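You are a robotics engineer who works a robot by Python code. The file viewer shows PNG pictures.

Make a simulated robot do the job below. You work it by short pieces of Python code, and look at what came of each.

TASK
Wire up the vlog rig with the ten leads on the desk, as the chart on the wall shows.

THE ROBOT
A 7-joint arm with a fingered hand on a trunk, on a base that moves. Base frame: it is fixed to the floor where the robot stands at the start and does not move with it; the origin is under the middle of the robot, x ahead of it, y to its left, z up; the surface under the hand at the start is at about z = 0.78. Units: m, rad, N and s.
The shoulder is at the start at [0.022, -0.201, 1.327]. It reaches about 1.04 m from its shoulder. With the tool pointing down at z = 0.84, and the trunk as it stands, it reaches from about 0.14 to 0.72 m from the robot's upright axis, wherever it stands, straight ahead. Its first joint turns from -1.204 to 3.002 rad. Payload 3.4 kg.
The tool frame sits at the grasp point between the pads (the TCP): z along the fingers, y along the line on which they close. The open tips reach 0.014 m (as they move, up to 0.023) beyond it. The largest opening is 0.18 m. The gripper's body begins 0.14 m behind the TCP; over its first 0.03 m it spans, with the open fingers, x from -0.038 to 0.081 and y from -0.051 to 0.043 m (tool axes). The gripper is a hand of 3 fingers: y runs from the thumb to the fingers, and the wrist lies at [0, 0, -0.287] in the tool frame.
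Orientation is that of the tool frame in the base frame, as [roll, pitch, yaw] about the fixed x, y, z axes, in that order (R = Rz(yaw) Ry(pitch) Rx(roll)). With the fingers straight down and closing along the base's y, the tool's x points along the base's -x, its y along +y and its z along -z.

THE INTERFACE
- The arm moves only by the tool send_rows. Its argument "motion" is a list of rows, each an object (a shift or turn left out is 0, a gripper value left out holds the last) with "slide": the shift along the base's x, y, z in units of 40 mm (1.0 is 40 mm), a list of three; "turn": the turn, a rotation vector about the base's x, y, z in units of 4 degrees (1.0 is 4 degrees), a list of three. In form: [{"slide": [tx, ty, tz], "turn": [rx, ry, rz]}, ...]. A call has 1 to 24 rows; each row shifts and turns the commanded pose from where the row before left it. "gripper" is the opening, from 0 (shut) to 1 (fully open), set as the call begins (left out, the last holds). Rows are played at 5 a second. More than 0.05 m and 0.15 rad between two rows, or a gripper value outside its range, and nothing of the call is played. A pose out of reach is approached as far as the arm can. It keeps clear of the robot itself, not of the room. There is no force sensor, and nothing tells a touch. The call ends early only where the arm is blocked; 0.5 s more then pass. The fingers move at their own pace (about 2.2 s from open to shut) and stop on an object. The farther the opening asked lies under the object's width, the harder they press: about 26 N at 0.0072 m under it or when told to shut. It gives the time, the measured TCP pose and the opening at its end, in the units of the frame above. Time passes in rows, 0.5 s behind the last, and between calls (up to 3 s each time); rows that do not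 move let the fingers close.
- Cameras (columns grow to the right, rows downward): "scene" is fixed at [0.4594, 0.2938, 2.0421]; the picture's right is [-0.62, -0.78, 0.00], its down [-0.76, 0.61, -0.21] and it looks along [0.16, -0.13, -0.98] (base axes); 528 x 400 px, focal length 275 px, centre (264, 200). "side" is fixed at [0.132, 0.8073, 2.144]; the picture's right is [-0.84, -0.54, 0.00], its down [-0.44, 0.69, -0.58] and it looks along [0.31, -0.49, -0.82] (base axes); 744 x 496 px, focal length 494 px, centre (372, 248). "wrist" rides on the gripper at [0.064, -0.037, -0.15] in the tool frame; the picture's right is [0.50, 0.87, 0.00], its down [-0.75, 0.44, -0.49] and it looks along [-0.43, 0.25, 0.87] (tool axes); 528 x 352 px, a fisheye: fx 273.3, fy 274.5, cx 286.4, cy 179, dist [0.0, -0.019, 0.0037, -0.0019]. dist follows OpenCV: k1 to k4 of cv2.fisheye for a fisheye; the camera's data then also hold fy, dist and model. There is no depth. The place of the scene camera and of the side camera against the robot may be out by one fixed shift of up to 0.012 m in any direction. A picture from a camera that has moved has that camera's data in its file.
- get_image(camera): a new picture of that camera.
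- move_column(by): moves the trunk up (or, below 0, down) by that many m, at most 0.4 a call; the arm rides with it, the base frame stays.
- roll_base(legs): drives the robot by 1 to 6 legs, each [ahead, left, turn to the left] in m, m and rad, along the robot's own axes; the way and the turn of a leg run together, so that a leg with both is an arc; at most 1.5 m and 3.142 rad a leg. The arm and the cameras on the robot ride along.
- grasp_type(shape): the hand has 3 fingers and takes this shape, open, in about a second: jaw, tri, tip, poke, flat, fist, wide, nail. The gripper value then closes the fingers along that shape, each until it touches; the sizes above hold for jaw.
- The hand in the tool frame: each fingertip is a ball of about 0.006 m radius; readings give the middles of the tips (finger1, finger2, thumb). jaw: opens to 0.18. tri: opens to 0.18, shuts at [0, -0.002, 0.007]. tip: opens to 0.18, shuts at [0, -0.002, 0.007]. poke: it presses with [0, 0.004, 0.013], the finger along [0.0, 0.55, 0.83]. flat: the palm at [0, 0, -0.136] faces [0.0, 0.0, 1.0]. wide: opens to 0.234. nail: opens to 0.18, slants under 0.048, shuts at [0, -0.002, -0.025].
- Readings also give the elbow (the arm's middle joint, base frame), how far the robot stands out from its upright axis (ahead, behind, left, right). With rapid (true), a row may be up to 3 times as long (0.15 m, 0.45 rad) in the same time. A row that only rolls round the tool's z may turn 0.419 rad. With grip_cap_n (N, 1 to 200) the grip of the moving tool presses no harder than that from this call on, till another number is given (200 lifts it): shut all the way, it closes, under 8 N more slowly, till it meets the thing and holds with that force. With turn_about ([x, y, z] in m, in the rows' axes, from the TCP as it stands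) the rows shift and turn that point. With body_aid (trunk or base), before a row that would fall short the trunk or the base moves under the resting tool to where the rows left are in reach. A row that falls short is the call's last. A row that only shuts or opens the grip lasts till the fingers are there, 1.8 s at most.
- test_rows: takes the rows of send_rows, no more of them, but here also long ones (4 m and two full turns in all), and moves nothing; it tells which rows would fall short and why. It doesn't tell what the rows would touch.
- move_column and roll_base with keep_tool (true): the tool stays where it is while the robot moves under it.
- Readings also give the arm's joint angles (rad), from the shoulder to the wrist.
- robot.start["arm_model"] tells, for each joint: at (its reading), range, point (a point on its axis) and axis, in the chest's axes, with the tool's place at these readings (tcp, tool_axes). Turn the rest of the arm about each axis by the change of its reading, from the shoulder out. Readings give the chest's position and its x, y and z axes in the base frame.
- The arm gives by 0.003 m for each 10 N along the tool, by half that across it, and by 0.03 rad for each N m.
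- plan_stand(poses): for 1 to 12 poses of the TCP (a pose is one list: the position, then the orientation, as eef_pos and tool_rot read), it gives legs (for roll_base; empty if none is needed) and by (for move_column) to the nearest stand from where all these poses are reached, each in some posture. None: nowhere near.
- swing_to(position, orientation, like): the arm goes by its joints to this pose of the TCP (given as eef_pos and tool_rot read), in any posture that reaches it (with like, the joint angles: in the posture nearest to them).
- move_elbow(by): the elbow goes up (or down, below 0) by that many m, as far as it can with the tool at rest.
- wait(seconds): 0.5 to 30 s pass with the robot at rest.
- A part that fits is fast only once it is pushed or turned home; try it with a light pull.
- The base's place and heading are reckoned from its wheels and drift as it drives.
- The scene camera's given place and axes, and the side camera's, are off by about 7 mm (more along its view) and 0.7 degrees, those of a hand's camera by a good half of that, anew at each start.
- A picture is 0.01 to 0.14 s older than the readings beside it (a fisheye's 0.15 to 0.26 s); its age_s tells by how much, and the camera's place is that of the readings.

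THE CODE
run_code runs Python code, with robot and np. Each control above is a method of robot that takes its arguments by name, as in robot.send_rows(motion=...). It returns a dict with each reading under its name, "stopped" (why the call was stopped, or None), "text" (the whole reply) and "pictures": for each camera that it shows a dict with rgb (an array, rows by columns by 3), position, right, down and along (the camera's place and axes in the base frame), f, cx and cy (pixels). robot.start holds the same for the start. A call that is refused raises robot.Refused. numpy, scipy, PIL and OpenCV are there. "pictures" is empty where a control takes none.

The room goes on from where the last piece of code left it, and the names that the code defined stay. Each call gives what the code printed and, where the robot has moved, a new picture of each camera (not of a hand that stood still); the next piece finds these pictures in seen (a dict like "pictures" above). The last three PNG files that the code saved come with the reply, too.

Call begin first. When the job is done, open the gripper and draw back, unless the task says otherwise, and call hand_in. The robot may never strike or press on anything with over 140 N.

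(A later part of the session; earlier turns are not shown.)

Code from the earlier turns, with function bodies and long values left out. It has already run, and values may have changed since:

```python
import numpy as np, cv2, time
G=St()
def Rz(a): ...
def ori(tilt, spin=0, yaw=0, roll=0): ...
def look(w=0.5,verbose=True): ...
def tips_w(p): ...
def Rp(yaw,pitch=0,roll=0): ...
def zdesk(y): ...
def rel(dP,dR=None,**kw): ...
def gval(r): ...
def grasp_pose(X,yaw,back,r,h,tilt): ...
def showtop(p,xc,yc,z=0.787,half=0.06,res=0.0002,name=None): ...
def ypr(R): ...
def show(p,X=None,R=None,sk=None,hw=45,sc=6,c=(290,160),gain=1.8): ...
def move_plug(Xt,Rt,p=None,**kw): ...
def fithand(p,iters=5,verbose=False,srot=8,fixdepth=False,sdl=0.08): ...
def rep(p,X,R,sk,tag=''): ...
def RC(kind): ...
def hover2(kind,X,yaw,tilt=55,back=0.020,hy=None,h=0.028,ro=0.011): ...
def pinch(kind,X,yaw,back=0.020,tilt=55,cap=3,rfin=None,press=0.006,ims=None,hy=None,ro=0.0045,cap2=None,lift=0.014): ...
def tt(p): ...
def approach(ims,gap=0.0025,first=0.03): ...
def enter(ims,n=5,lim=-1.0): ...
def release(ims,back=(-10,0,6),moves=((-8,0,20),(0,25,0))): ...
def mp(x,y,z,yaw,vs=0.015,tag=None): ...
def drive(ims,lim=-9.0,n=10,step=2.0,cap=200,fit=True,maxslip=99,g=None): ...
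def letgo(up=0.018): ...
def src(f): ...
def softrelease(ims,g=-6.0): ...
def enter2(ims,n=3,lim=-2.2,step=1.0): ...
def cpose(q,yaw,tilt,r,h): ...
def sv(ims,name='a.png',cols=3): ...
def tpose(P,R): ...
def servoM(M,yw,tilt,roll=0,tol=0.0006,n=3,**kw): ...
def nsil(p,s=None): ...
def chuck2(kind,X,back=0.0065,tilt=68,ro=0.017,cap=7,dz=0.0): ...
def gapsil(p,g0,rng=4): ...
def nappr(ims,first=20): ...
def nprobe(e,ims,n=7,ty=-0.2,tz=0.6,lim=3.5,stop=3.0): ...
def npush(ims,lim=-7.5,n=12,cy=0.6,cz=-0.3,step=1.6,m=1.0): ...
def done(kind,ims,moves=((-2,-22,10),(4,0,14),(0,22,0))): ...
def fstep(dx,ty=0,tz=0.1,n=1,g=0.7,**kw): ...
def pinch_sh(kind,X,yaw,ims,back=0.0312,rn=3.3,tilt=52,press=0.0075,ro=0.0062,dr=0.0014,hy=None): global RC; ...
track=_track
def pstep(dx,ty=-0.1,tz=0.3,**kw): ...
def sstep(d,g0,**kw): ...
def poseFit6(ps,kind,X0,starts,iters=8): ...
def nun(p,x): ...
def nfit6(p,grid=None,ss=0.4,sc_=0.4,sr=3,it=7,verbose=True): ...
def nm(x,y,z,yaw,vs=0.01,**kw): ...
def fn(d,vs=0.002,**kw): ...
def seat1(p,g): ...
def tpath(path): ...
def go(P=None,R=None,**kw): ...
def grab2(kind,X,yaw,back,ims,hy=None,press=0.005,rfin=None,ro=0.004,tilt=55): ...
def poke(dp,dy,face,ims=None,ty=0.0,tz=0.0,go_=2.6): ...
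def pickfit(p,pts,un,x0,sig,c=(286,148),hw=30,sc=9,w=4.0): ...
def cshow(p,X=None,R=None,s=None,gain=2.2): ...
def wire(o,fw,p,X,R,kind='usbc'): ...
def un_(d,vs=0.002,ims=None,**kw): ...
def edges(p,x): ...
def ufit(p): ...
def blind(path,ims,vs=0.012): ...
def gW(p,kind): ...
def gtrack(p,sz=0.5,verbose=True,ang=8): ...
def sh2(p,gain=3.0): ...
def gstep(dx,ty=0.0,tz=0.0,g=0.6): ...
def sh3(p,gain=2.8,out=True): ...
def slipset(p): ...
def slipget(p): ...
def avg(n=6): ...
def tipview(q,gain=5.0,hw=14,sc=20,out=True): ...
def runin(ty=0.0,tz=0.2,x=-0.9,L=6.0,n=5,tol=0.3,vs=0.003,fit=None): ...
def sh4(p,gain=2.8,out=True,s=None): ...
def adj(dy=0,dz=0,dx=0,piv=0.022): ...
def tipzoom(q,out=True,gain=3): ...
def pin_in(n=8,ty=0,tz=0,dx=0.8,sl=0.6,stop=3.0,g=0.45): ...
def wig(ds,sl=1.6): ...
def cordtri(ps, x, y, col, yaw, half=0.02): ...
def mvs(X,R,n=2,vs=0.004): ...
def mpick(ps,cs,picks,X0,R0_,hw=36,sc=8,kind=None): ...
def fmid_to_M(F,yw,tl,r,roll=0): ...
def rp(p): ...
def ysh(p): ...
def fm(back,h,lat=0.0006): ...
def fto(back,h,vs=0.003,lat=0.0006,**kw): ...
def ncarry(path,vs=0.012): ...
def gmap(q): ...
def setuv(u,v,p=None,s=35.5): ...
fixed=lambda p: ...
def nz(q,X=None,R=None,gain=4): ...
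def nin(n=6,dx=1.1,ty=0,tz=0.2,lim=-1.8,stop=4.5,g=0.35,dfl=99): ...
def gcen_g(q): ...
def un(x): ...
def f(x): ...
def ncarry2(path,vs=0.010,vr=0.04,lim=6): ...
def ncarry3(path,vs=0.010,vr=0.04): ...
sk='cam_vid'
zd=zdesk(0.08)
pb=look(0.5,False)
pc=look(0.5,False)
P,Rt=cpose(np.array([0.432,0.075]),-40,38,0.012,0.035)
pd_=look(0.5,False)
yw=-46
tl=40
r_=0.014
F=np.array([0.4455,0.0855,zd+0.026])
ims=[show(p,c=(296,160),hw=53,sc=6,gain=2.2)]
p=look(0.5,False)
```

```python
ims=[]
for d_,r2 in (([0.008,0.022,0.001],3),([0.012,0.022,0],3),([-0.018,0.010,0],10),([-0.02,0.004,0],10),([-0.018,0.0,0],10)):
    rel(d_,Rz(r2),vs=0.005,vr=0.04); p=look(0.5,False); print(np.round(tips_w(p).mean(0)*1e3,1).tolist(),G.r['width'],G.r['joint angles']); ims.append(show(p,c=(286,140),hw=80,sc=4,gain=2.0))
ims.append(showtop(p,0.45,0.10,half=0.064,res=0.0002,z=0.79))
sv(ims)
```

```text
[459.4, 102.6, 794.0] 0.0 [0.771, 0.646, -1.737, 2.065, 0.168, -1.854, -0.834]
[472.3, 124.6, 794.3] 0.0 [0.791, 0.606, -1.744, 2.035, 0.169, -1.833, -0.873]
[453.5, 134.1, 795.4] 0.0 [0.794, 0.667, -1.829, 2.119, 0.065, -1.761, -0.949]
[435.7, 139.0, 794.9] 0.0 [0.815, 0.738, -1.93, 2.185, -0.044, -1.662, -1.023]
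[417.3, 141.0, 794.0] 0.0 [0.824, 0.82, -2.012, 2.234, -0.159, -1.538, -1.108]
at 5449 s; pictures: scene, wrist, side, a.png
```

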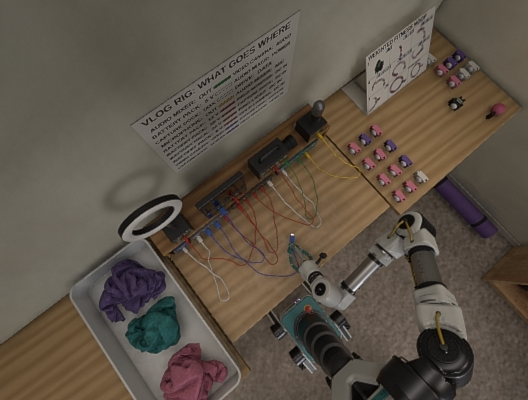

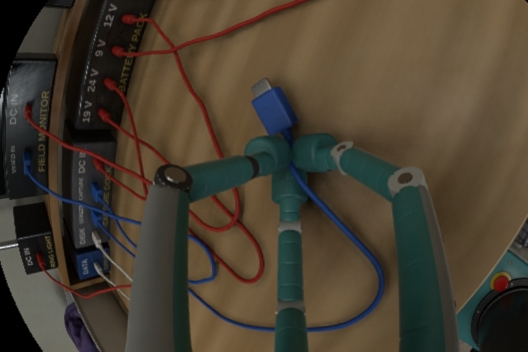

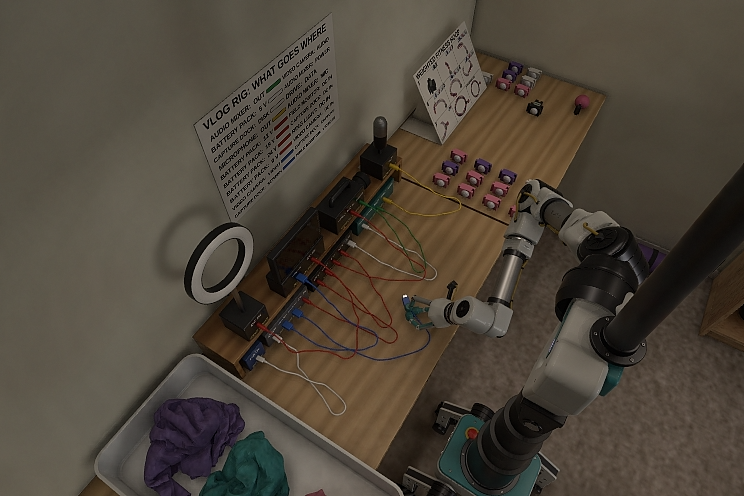

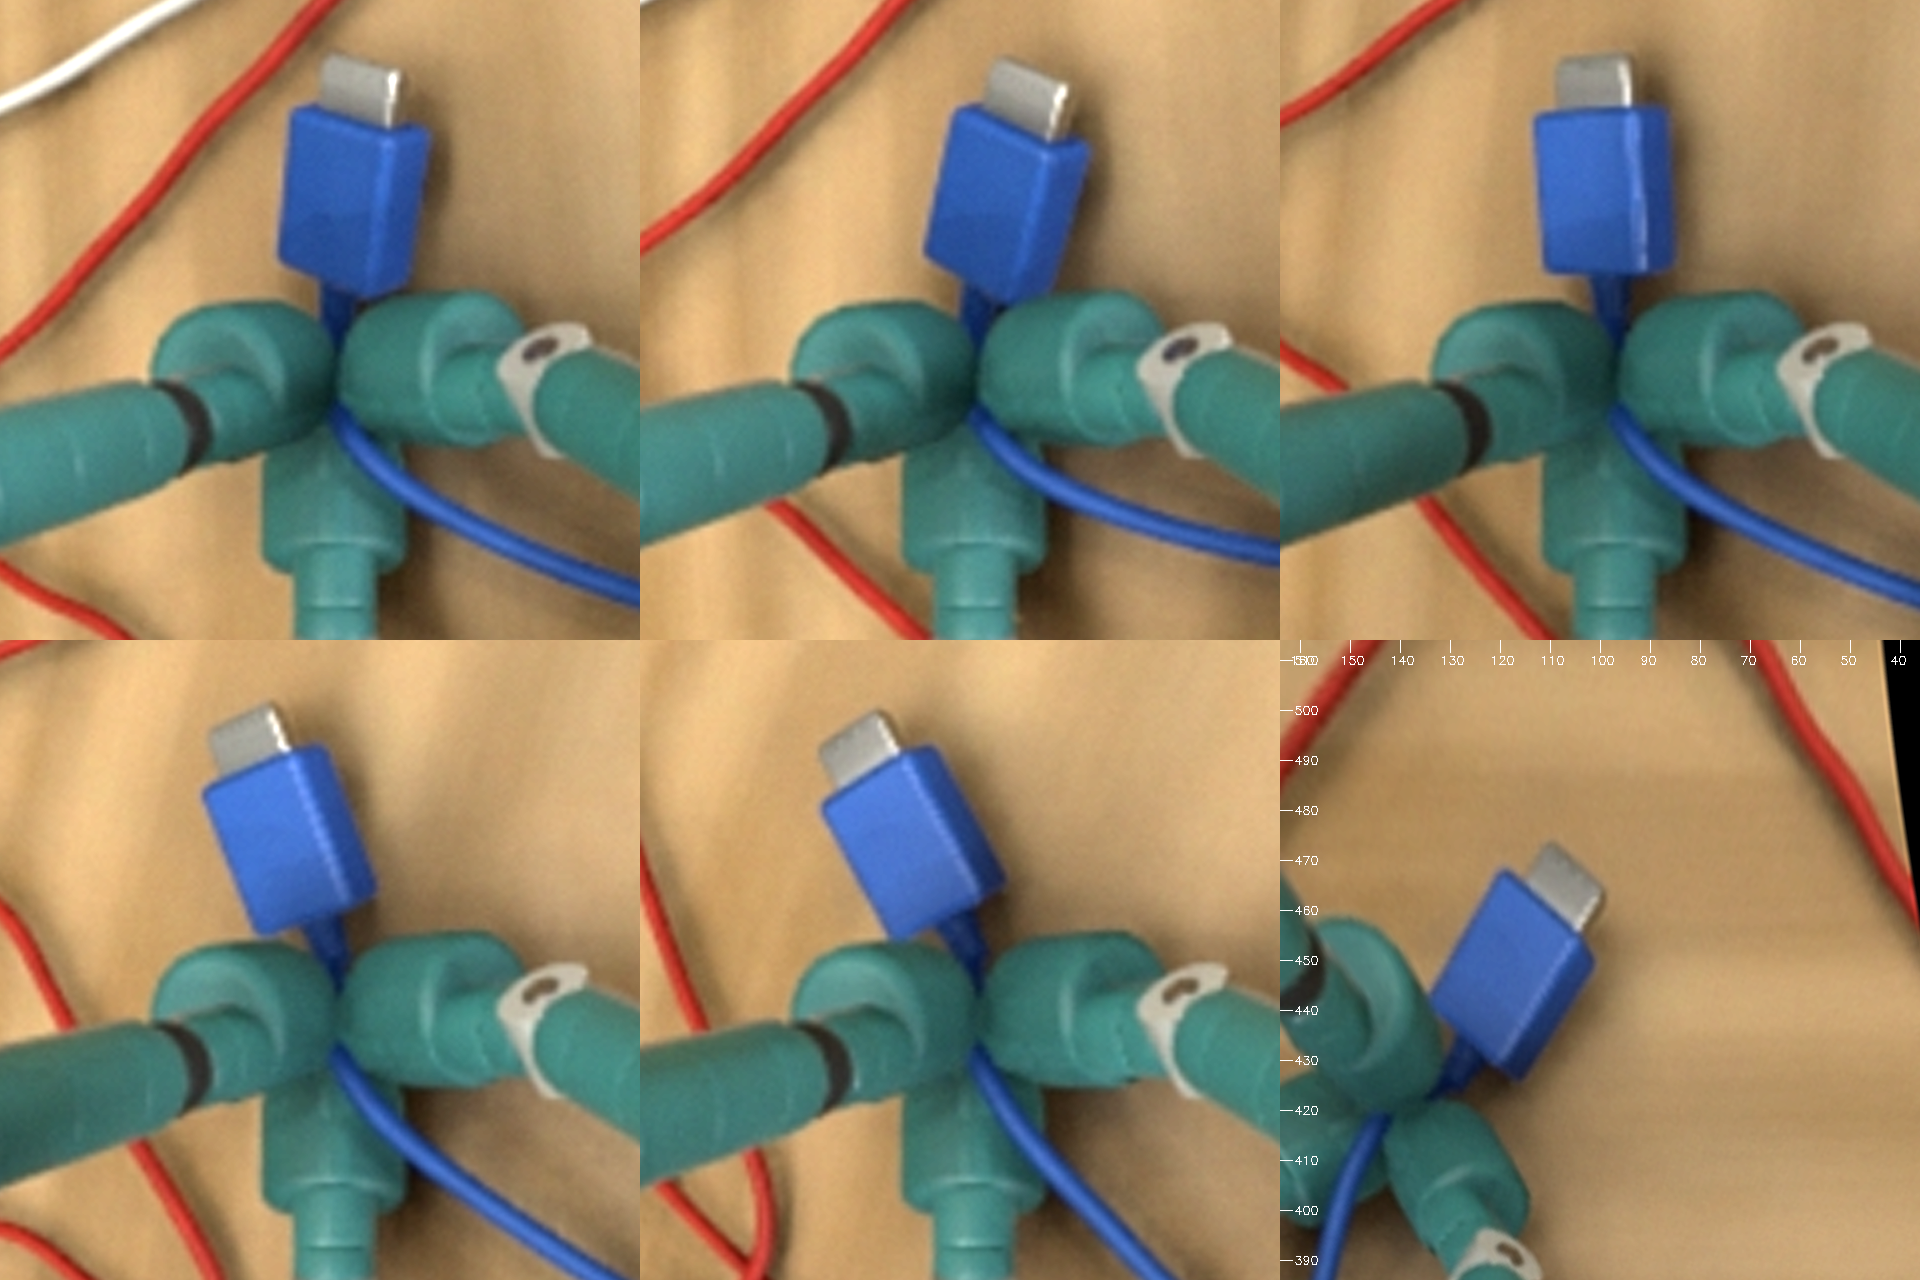

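```python
rel([0.004,0,-0.003],vs=0.003); rel([0,0,0],gripper=gval(0.014),hold=3,grip_cap_n=5); rel([0,0,0.018],vs=0.006,gripper=gval(0.03),grip_cap_n=200); pa=look(0.5,False)
rel([0.025,-0.012,0.006],Rz(-12),vs=0.008,vr=0.05); pb=look(0.5,False)
sv([showtop(q,0.44,0.12,half=0.064,res=0.0002,z=0.791) for q in (pa,pb)]+[show(pb,c=(290,150),hw=64,sc=5,gain=2.0)])
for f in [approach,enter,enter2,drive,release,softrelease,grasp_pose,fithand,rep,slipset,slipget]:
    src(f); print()
```

```text
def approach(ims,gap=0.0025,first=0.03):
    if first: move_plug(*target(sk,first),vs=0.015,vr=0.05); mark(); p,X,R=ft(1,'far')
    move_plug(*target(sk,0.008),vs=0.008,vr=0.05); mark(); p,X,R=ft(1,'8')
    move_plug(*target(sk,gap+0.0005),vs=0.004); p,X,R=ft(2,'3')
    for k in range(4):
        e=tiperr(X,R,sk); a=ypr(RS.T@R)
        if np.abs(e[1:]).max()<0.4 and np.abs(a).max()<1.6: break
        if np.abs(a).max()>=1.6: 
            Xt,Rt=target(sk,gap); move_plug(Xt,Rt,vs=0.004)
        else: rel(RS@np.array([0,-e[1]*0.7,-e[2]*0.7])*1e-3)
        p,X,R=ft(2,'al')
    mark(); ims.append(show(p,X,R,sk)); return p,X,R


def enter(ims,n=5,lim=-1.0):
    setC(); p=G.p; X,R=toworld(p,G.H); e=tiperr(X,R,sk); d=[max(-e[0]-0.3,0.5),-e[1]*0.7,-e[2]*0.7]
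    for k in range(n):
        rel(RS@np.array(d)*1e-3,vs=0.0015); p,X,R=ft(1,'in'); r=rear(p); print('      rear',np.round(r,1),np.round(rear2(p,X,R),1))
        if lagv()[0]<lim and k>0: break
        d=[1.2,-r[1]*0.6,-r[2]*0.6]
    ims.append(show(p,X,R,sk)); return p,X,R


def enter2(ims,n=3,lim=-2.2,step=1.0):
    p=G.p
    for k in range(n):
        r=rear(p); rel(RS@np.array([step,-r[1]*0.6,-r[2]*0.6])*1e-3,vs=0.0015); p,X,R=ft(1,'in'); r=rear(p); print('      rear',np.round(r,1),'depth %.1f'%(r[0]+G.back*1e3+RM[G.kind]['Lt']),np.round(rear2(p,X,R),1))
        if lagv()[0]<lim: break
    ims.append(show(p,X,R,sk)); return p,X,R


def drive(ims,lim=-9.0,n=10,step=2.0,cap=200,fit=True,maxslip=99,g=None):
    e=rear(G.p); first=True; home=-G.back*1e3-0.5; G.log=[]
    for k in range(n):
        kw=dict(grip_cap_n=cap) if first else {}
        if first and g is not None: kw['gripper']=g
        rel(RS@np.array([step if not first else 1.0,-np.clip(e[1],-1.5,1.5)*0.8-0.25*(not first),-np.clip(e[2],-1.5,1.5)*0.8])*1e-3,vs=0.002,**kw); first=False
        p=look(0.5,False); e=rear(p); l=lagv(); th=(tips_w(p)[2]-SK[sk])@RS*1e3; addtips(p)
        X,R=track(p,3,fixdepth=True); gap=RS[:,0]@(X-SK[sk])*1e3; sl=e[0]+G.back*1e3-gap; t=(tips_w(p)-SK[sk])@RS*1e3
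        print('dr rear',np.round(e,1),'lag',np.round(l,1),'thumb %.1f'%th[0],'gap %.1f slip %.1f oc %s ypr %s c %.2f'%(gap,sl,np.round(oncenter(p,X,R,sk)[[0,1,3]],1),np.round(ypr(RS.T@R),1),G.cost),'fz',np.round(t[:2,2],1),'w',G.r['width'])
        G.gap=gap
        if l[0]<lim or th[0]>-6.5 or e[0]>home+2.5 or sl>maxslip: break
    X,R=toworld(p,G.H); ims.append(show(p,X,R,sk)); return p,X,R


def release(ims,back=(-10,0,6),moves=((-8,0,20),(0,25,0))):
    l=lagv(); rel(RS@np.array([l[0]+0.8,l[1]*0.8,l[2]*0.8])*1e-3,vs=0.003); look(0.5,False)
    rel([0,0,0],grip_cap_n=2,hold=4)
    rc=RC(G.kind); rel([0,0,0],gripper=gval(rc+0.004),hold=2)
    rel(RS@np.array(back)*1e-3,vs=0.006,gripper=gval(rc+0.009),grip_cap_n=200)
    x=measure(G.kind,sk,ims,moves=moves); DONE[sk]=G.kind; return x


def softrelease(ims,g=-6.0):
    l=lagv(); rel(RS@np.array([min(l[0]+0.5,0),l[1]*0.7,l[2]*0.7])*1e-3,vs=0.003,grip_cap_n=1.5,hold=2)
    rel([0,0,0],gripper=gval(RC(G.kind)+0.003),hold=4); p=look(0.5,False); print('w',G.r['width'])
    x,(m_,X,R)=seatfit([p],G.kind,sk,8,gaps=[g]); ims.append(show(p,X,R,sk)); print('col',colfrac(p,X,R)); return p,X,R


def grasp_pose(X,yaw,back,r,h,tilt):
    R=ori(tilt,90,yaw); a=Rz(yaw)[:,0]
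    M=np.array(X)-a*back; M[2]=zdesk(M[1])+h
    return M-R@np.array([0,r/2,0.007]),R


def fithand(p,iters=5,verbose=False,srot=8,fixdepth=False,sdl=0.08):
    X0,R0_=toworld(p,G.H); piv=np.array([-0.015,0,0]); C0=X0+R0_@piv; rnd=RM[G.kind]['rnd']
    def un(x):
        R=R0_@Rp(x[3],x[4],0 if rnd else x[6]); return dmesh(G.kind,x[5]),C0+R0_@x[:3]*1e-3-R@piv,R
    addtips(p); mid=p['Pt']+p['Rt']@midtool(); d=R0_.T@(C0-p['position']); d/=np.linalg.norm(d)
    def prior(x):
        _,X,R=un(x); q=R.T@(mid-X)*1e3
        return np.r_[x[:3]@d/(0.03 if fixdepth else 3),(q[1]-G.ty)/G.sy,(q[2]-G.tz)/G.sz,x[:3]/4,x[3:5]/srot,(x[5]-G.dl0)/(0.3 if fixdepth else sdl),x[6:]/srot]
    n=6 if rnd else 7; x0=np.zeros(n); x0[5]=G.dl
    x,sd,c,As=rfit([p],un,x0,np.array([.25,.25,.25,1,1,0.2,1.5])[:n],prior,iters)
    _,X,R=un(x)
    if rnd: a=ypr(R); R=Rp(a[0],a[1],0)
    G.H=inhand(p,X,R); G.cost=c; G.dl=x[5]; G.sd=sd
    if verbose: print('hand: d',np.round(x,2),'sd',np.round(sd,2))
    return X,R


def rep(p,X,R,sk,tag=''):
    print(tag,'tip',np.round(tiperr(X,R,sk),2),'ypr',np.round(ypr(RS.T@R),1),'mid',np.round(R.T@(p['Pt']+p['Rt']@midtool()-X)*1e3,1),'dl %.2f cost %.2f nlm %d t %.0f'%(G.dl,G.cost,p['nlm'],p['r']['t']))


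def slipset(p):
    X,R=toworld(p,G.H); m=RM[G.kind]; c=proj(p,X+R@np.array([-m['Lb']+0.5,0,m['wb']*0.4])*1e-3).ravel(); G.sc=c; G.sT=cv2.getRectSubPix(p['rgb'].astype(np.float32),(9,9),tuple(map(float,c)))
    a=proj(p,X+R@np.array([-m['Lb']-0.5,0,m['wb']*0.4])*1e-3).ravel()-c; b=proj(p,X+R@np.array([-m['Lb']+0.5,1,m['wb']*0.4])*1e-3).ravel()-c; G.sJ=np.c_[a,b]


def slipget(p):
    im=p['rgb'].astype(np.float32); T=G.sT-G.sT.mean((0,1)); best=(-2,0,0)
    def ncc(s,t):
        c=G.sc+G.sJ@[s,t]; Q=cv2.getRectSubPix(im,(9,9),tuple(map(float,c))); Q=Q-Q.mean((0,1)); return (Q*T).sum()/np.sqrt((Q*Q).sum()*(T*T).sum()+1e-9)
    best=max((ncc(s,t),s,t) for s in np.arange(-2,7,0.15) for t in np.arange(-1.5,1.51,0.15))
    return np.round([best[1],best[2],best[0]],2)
at 5455 s; pictures: scene, wrist, side, a.png
```

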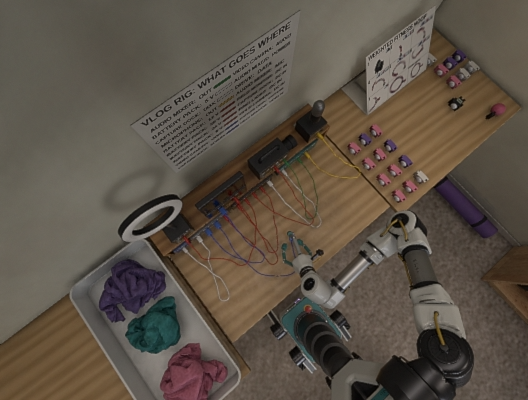

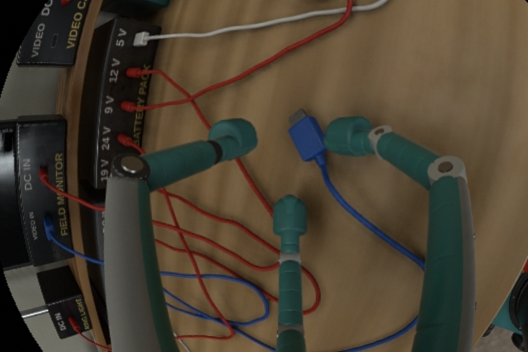

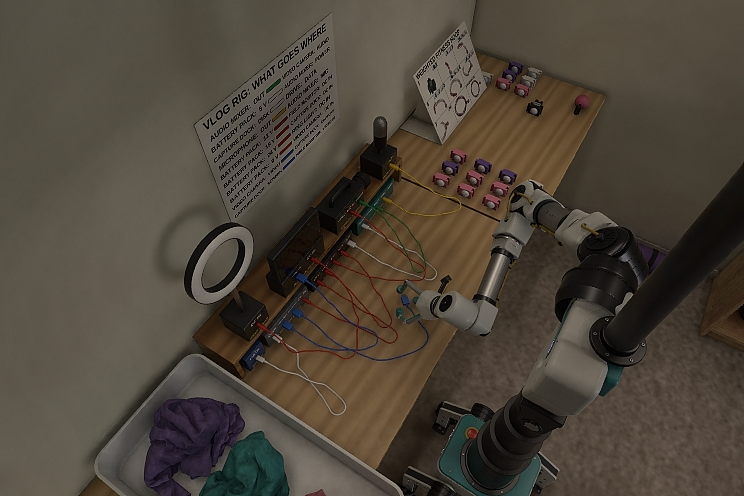

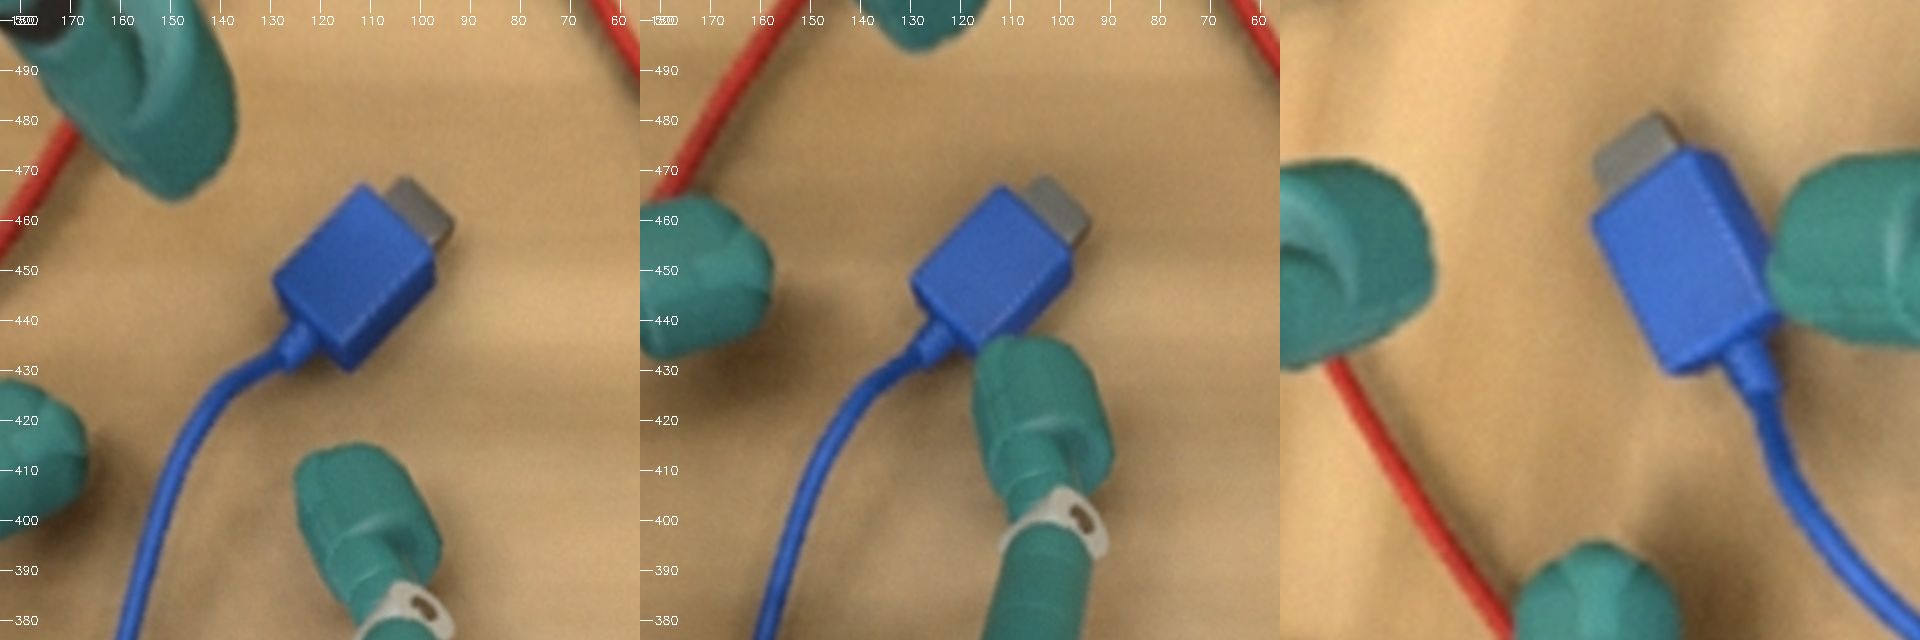

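```python
X=np.array([0.457,0.102,0.787]); yaw=-44
for tl in (55,50):
    P,Rt=grasp_pose(X,yaw,0.023,RC('hdmi'),0.004,tl); print(tl,tpose(P,Rt))
X,yaw=hover2('hdmi',X,yaw,tilt=52,back=0.023); print(G.r['elbow'],G.r['joint angles'],RC('hdmi'))
sv([show(G.p,X,Rp(yaw),c=(296,165),hw=50,sc=7)])
```

```text
55 every row is in reach
50 every row is in reach
found [460.2 104.6 786.8] -43.9 cost 0.24 nlm 25
[0.1654, -0.0706, 1.0084] [0.424, 0.525, -1.485, 1.963, -0.316, -2.005, -1.075] 0.017090069284064664
at 5457 s; pictures: scene, wrist, side, a.png
```

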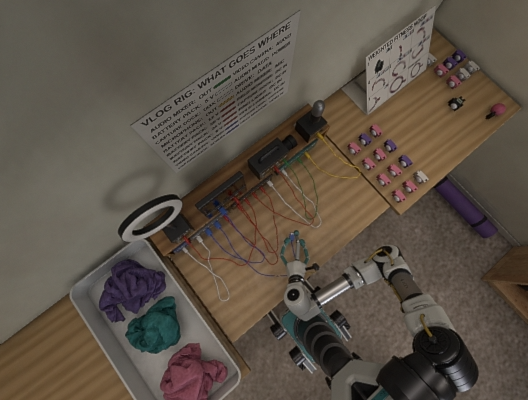

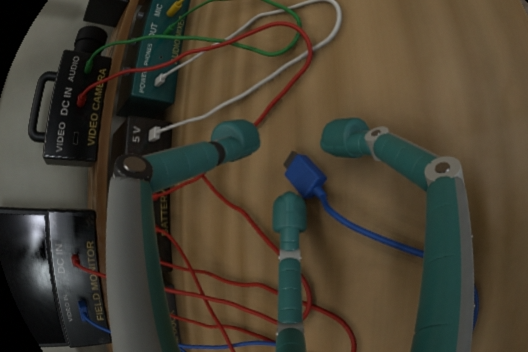

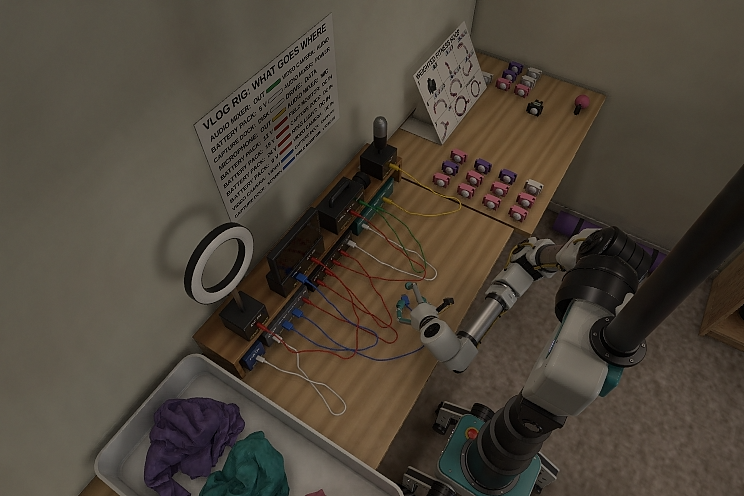

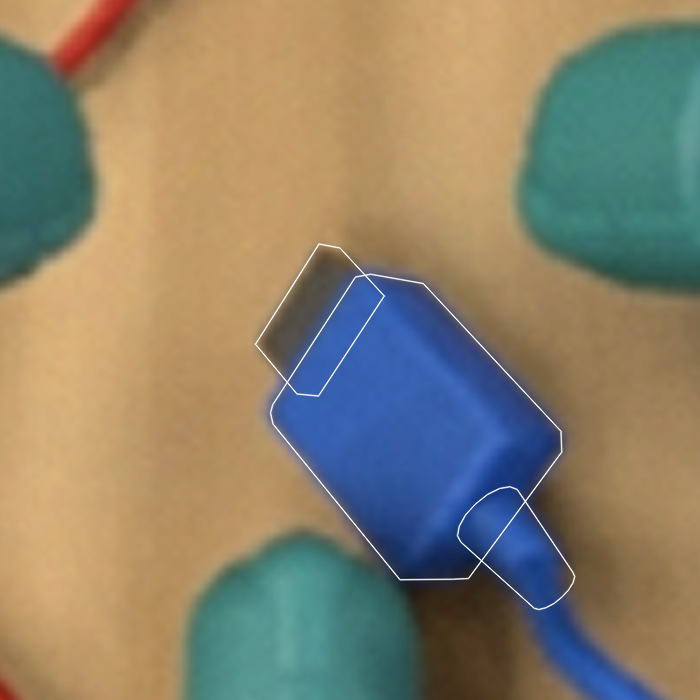

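```python
X,yaw=hover2('hdmi',X,yaw,tilt=45,back=0.022,hy=-41); print(G.r['elbow'],G.r['joint angles'])
ims=[]; rc=RC('hdmi')
Xh,Rh=pinch('hdmi',X,yaw,back=0.0225,tilt=45,rfin=rc-0.0012,cap=3,press=0.005,lift=0.006,ims=ims,hy=-41); print(tt(G.p),G.r['width'],G.r['joint angles'])
sv(ims)
```

```text
found [460.4 104.4 786.8] -43.8 cost 0.21 nlm 26
[0.1633, -0.0923, 1.023] [0.431, 0.586, -1.426, 2.065, -0.197, -1.936, -1.134]
down [[-23.8, -18.8, 3.3], [-25.7, 19.9, 3.6], [-0.9, 0.6, 25.6]]
shut 0.0243 [[-23.2, -14.8, 1.0], [-24.2, 15.4, 0.1], [-9.0, 1.3, 16.5]] [ 0.51 -0.83 -0.  ] 0.5 lag [-1.4 -0.5 -0. ]
lifted h=8.7 tip [-244.76   16.17  -26.49] ypr [-42.8  -3.5  -1.7] mid [-24.2   0.2   0.9] dl 0.09 cost 0.19 nlm 29 t 5467
[[14.6, 7.5, 6.8], [-15.1, 7.2, 6.7], [-0.4, -14.7, 5.4]] 0.024 [0.428, 0.562, -1.435, 2.002, -0.202, -1.899, -1.121]
at 5467 s; pictures: scene, wrist, side, a.png
```

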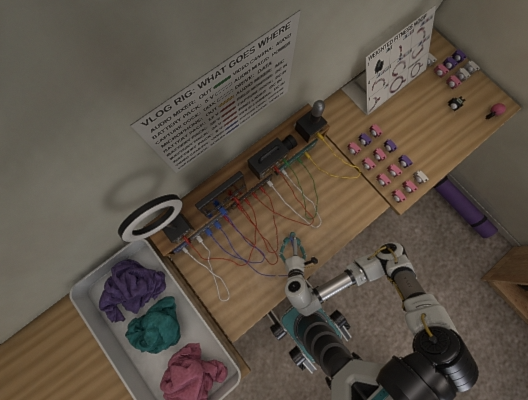

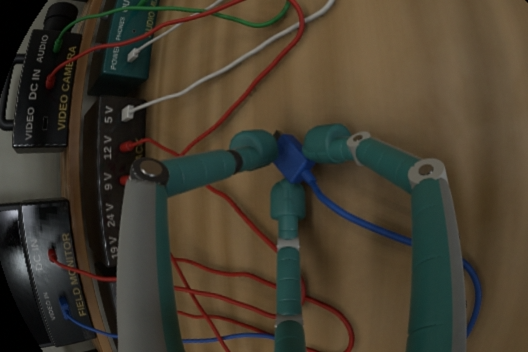

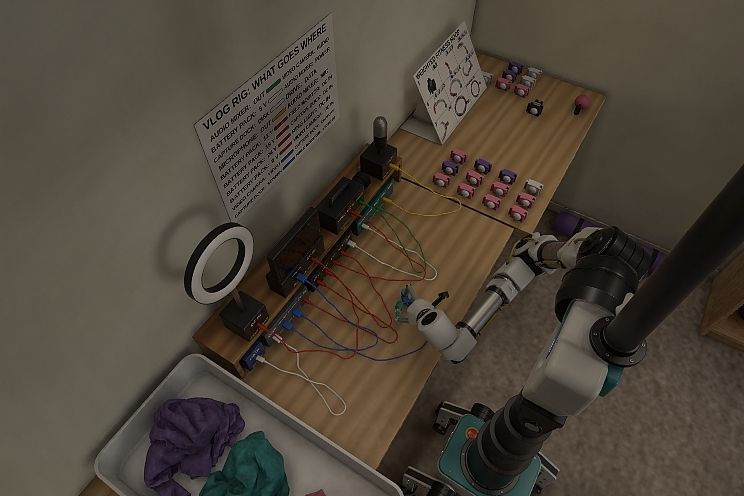

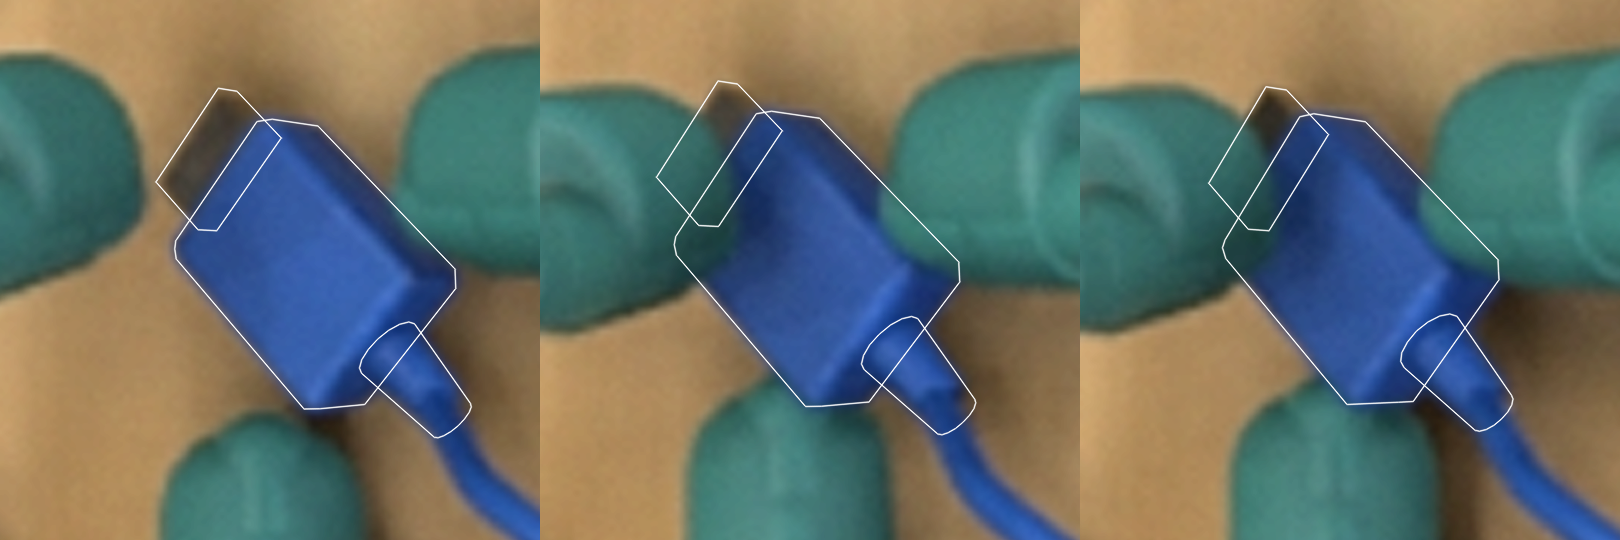

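```python
ims=[]
for q_ in [(0.48,0.104,zd+0.0095,-28),(0.50,0.104,zd+0.0095,-13),(0.515,0.103,zd+0.009,2)]:
    p,X,R=mp(*q_,vs=0.006); ims.append(show(p,X,R)); print(tt(p),G.r['width'],G.r['elbow'],G.r['joint angles'][4:])
move_plug(np.array([0.515,0.103,zd+0.0062]),Rp(2),vs=0.003); p=letgo(0.022)
X,yaw=hover2('hdmi',np.array([0.515,0.103,0.787]),2,tilt=55,back=0.023); print(G.r['elbow'],G.r['joint angles']); ims.append(show(G.p,X,Rp(yaw)))
sv(ims,cols=2)
```

```text
at [480. 103. 792.] [-28.4   0.1   1.2] mid [-24.2   0.3   0.9] c 0.21 n 28
[[14.6, 7.5, 6.8], [-15.1, 7.2, 6.7], [-0.4, -14.7, 5.4]] 0.024 [0.1553, -0.1307, 1.0467] [-0.328, -1.676, -1.183]
at [499. 104. 790.] [-12.7  -0.3   0.8] mid [-24.    0.4   0.6] c 0.17 n 26
[[14.6, 7.5, 6.8], [-15.1, 7.2, 6.7], [-0.4, -14.7, 5.4]] 0.024 [0.1509, -0.1764, 1.0829] [-0.365, -1.386, -1.299]
at [516. 102. 790.] [1.6 0.3 0.1] mid [-23.9   0.4   0.7] c 0.16 n 22
[[14.6, 7.5, 6.8], [-15.1, 7.2, 6.7], [-0.4, -14.7, 5.4]] 0.024 [0.143, -0.2108, 1.1244] [-0.412, -1.061, -1.389]
found [513.3 102.1 786.8] 1.0 cost 0.20 nlm 20
[0.131, -0.218, 1.1284] [0.527, 1.019, -1.635, 2.049, -0.565, -1.089, -1.283]
at 5479 s; pictures: scene, wrist, side, a.png
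```

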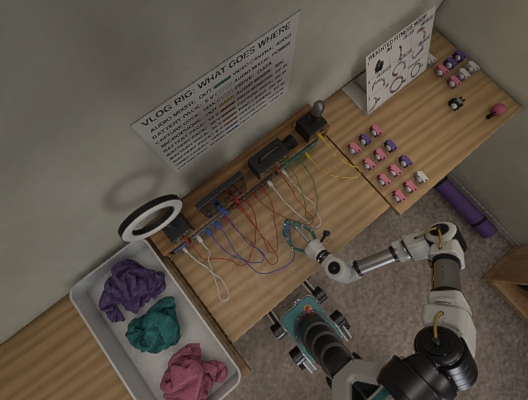

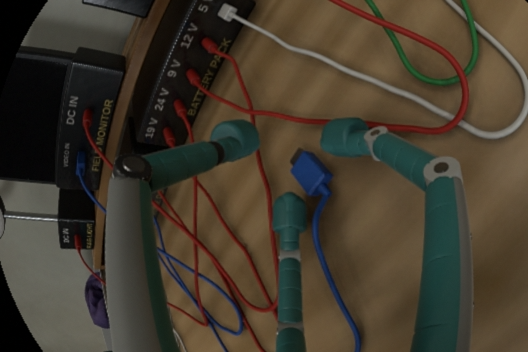

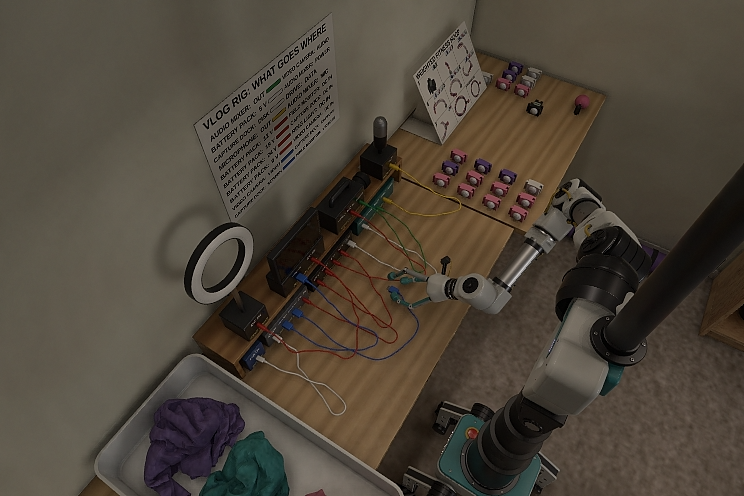

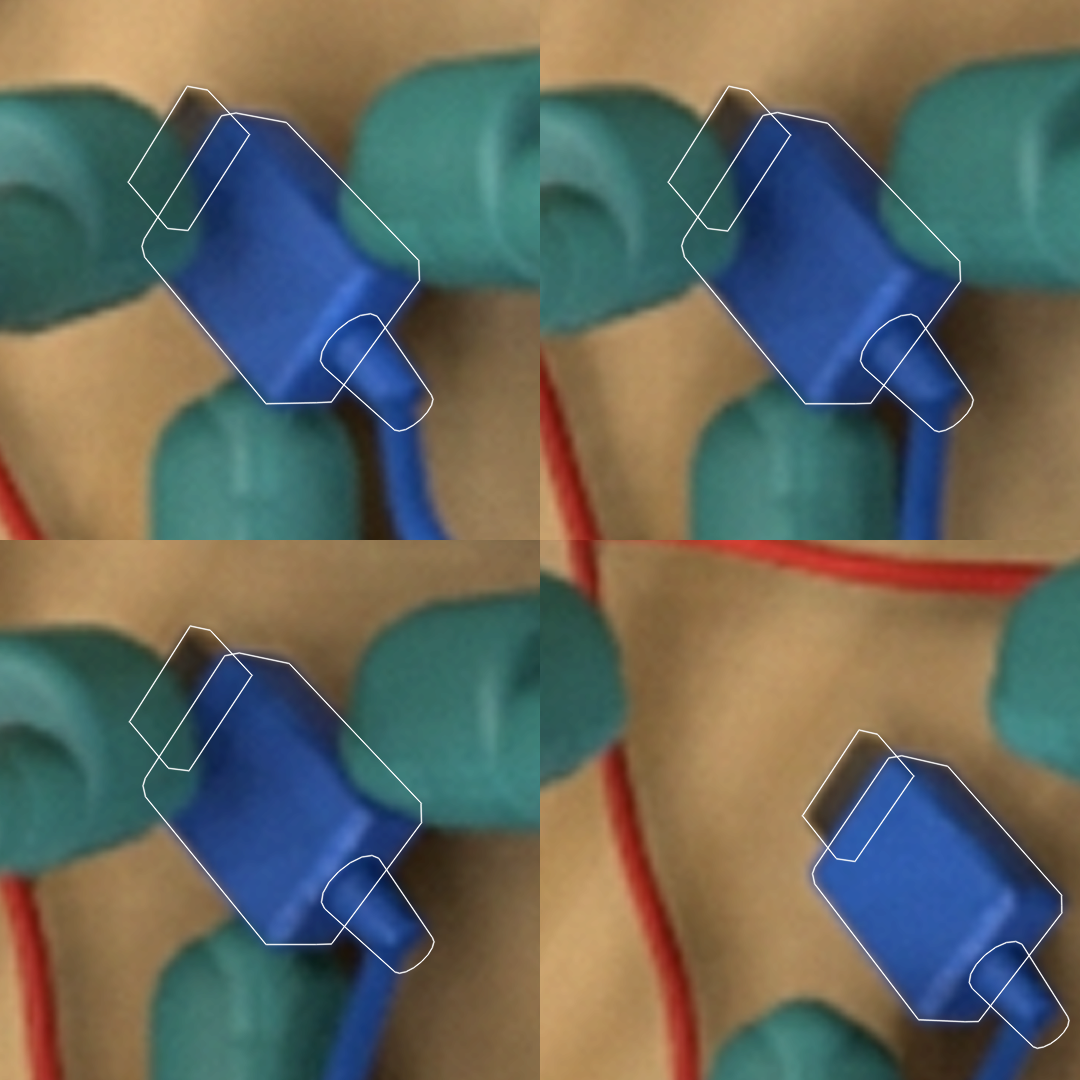

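```python
ims=[]
Xh,Rh=pinch('hdmi',X,yaw,back=0.023,rfin=rc-0.0012,cap=3,press=0.005,lift=0.005,ims=ims); print(tt(G.p),G.r['width'])
rel([0,0,0],gripper=gval(rc-0.0032),grip_cap_n=200,hold=3); p=look(0.5,False); print(tt(p),G.r['width'])
rel([0,0,0],grip_cap_n=3,hold=2); p=look(0.5,False); print(tt(p),G.r['width'])
G.ft=[[],[],[]]; G.tz=0; G.ty=0.7; X,R=track(p,5); rep(p,X,R,sk); print(np.round((tips_w(p)-X)@R*1e3,1).tolist()); ims.append(show(p,X,R))
sv(ims,cols=2)
```

```text
down [[-24.3, -17.5, 1.2], [-24.6, 19.3, 1.6], [-5.9, 0.2, 28.5]]
shut 0.0225 [[-24.8, -14.8, 1.0], [-25.4, 16.0, 1.6], [-12.9, -0.1, 19.3]] [2.54 0.89 0.  ] -1.3 lag [-0.2  0.8  0.6]
lifted h=8.7 tip [-188.85   21.21  -26.46] ypr [-0.6 -3.4  0.6] mid [-24.7   0.8   0.9] dl 0.08 cost 0.20 nlm 23 t 5489
[[14.6, 7.0, 6.8], [-16.2, 6.4, 6.6], [0.2, -15.1, 6.4]] 0.0225
[[13.6, 3.1, 5.9], [-13.5, 2.4, 5.9], [0.4, -4.9, 3.5]] 0.019
[[15.4, 5.9, 7.5], [-15.1, 7.0, 6.8], [-0.7, -14.0, 6.9]] 0.0217
 tip [-197.23   52.21 -141.88] ypr [ 0.6 -5.5  1.3] mid [-23.7   0.5  -0.1] dl 0.02 cost 0.19 nlm 23 t 5493
[[-23.2, -14.8, 0.6], [-24.2, 15.7, -0.8], [-13.9, 1.7, 17.8]]
at 5493 s; pictures: scene, wrist, side, a.png
```

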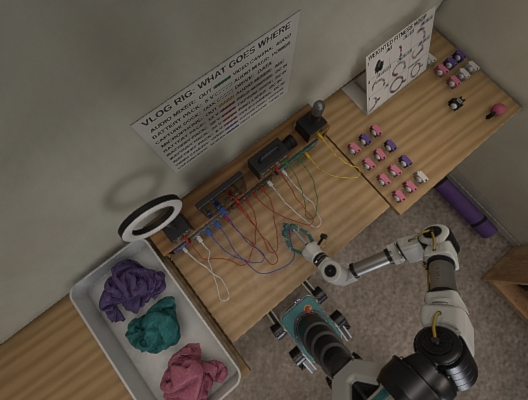

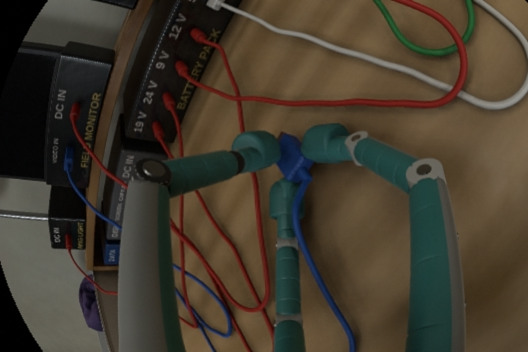

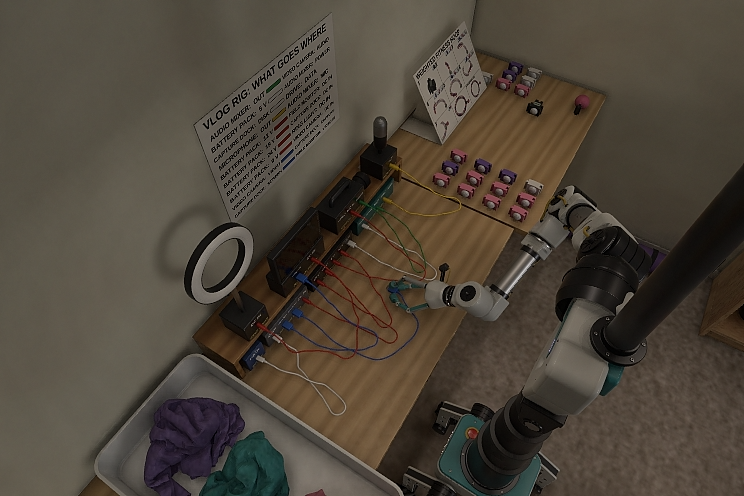

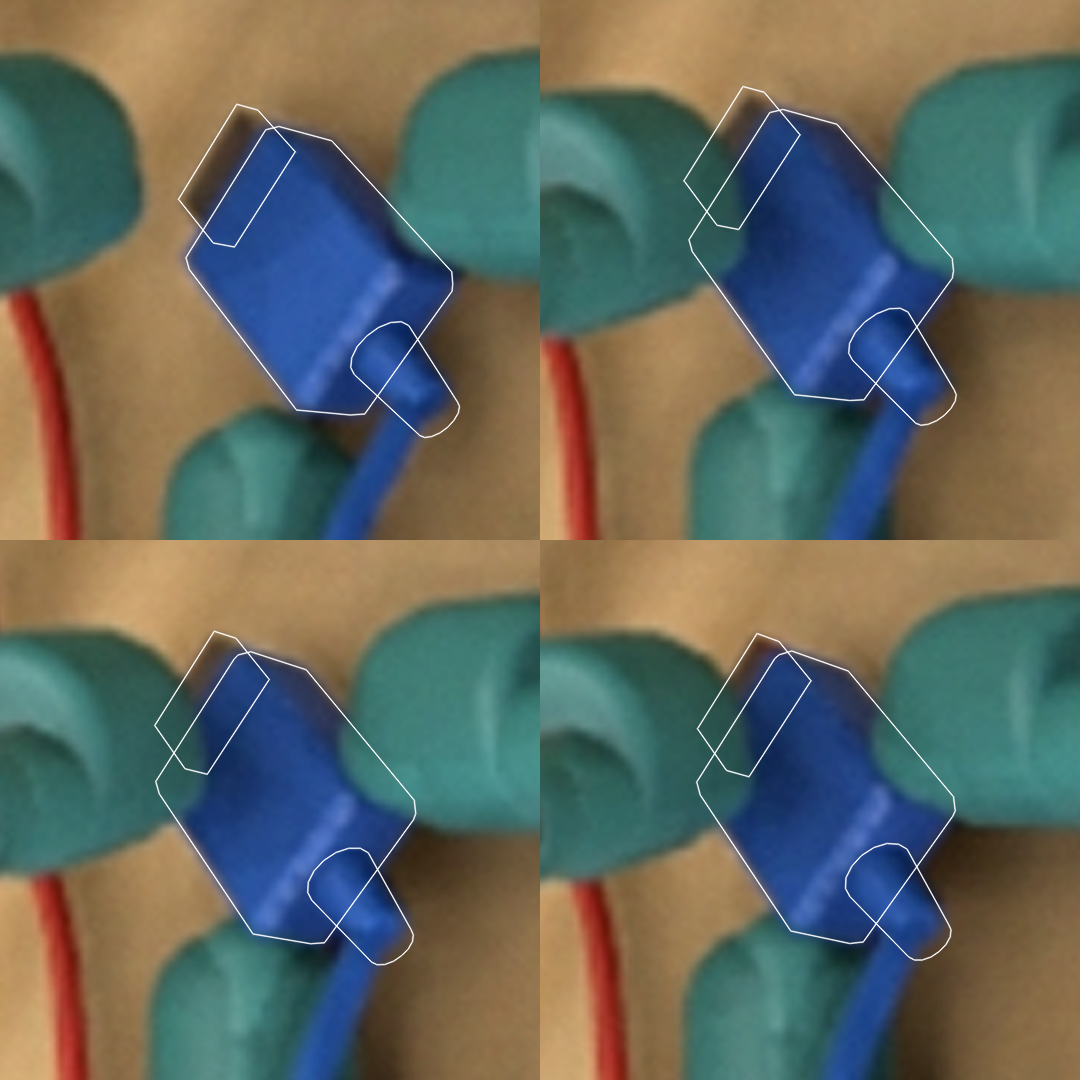

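```python
ims=[]
rel([0,0,0],grip_cap_n=5,hold=3); p=look(0.5,False); G.ft=[[],[],[]]; X,R=track(p,5); rep(p,X,R,sk); print(tt(p),G.r['width'],np.round((tips_w(p)-X)@R*1e3,1).tolist()); ims.append(show(p,X,R))
def inh(): return np.round(G.H[0]*1e3,1).tolist(),np.round(ypr(ori(55,90,0)@G.H[1]),1).tolist()
print(inh())
for q_ in [(0.517,0.103,0.80,-2),(0.52,0.103,0.82,-5)]:
    p,X,R=mp(*q_,vs=0.006); ims.append(show(p,X,R)); print(tt(p),G.r['width'],inh())
G.r=robot.wait(seconds=3); p=look(0.5,False); X,R=track(p,3); print(inh())
sv(ims)
```

```text
tip [-197.55   52.12 -140.82] ypr [ 0.7 -5.4  1.9] mid [-23.5   0.6  -0.3] dl 0.01 cost 0.17 nlm 23 t 5496
[[15.4, 5.9, 7.5], [-15.1, 5.9, 5.6], [-1.0, -12.4, 5.7]] 0.0225 [[-22.8, -14.7, -0.3], [-24.3, 15.8, -0.4], [-15.3, 2.2, 16.0]]
([0.6, -5.9, 26.9], [0.3, -5.5, 2.0])
at [517. 103. 800.] [-1.9 -0.2 -0.5] mid [-23.6   0.5  -0.2] c 0.19 n 20
[[15.4, 5.9, 7.5], [-15.1, 5.9, 5.6], [-1.0, -12.4, 5.7]] 0.0225 ([0.5, -5.8, 27.0], [0.3, -5.7, 1.6])
at [520. 101. 821.] [-5.7  0.4  0.2] mid [-23.6   0.5  -0.4] c 0.26 n 22
[[15.4, 5.9, 7.5], [-15.1, 5.9, 5.6], [-1.0, -12.4, 5.7]] 0.0225 ([0.7, -6.1, 26.8], [-0.1, -5.3, 1.8])
([0.8, -6.2, 26.6], [-0.3, -5.3, 1.8])
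at 5505 s; pictures: scene, wrist, side, a.png
```

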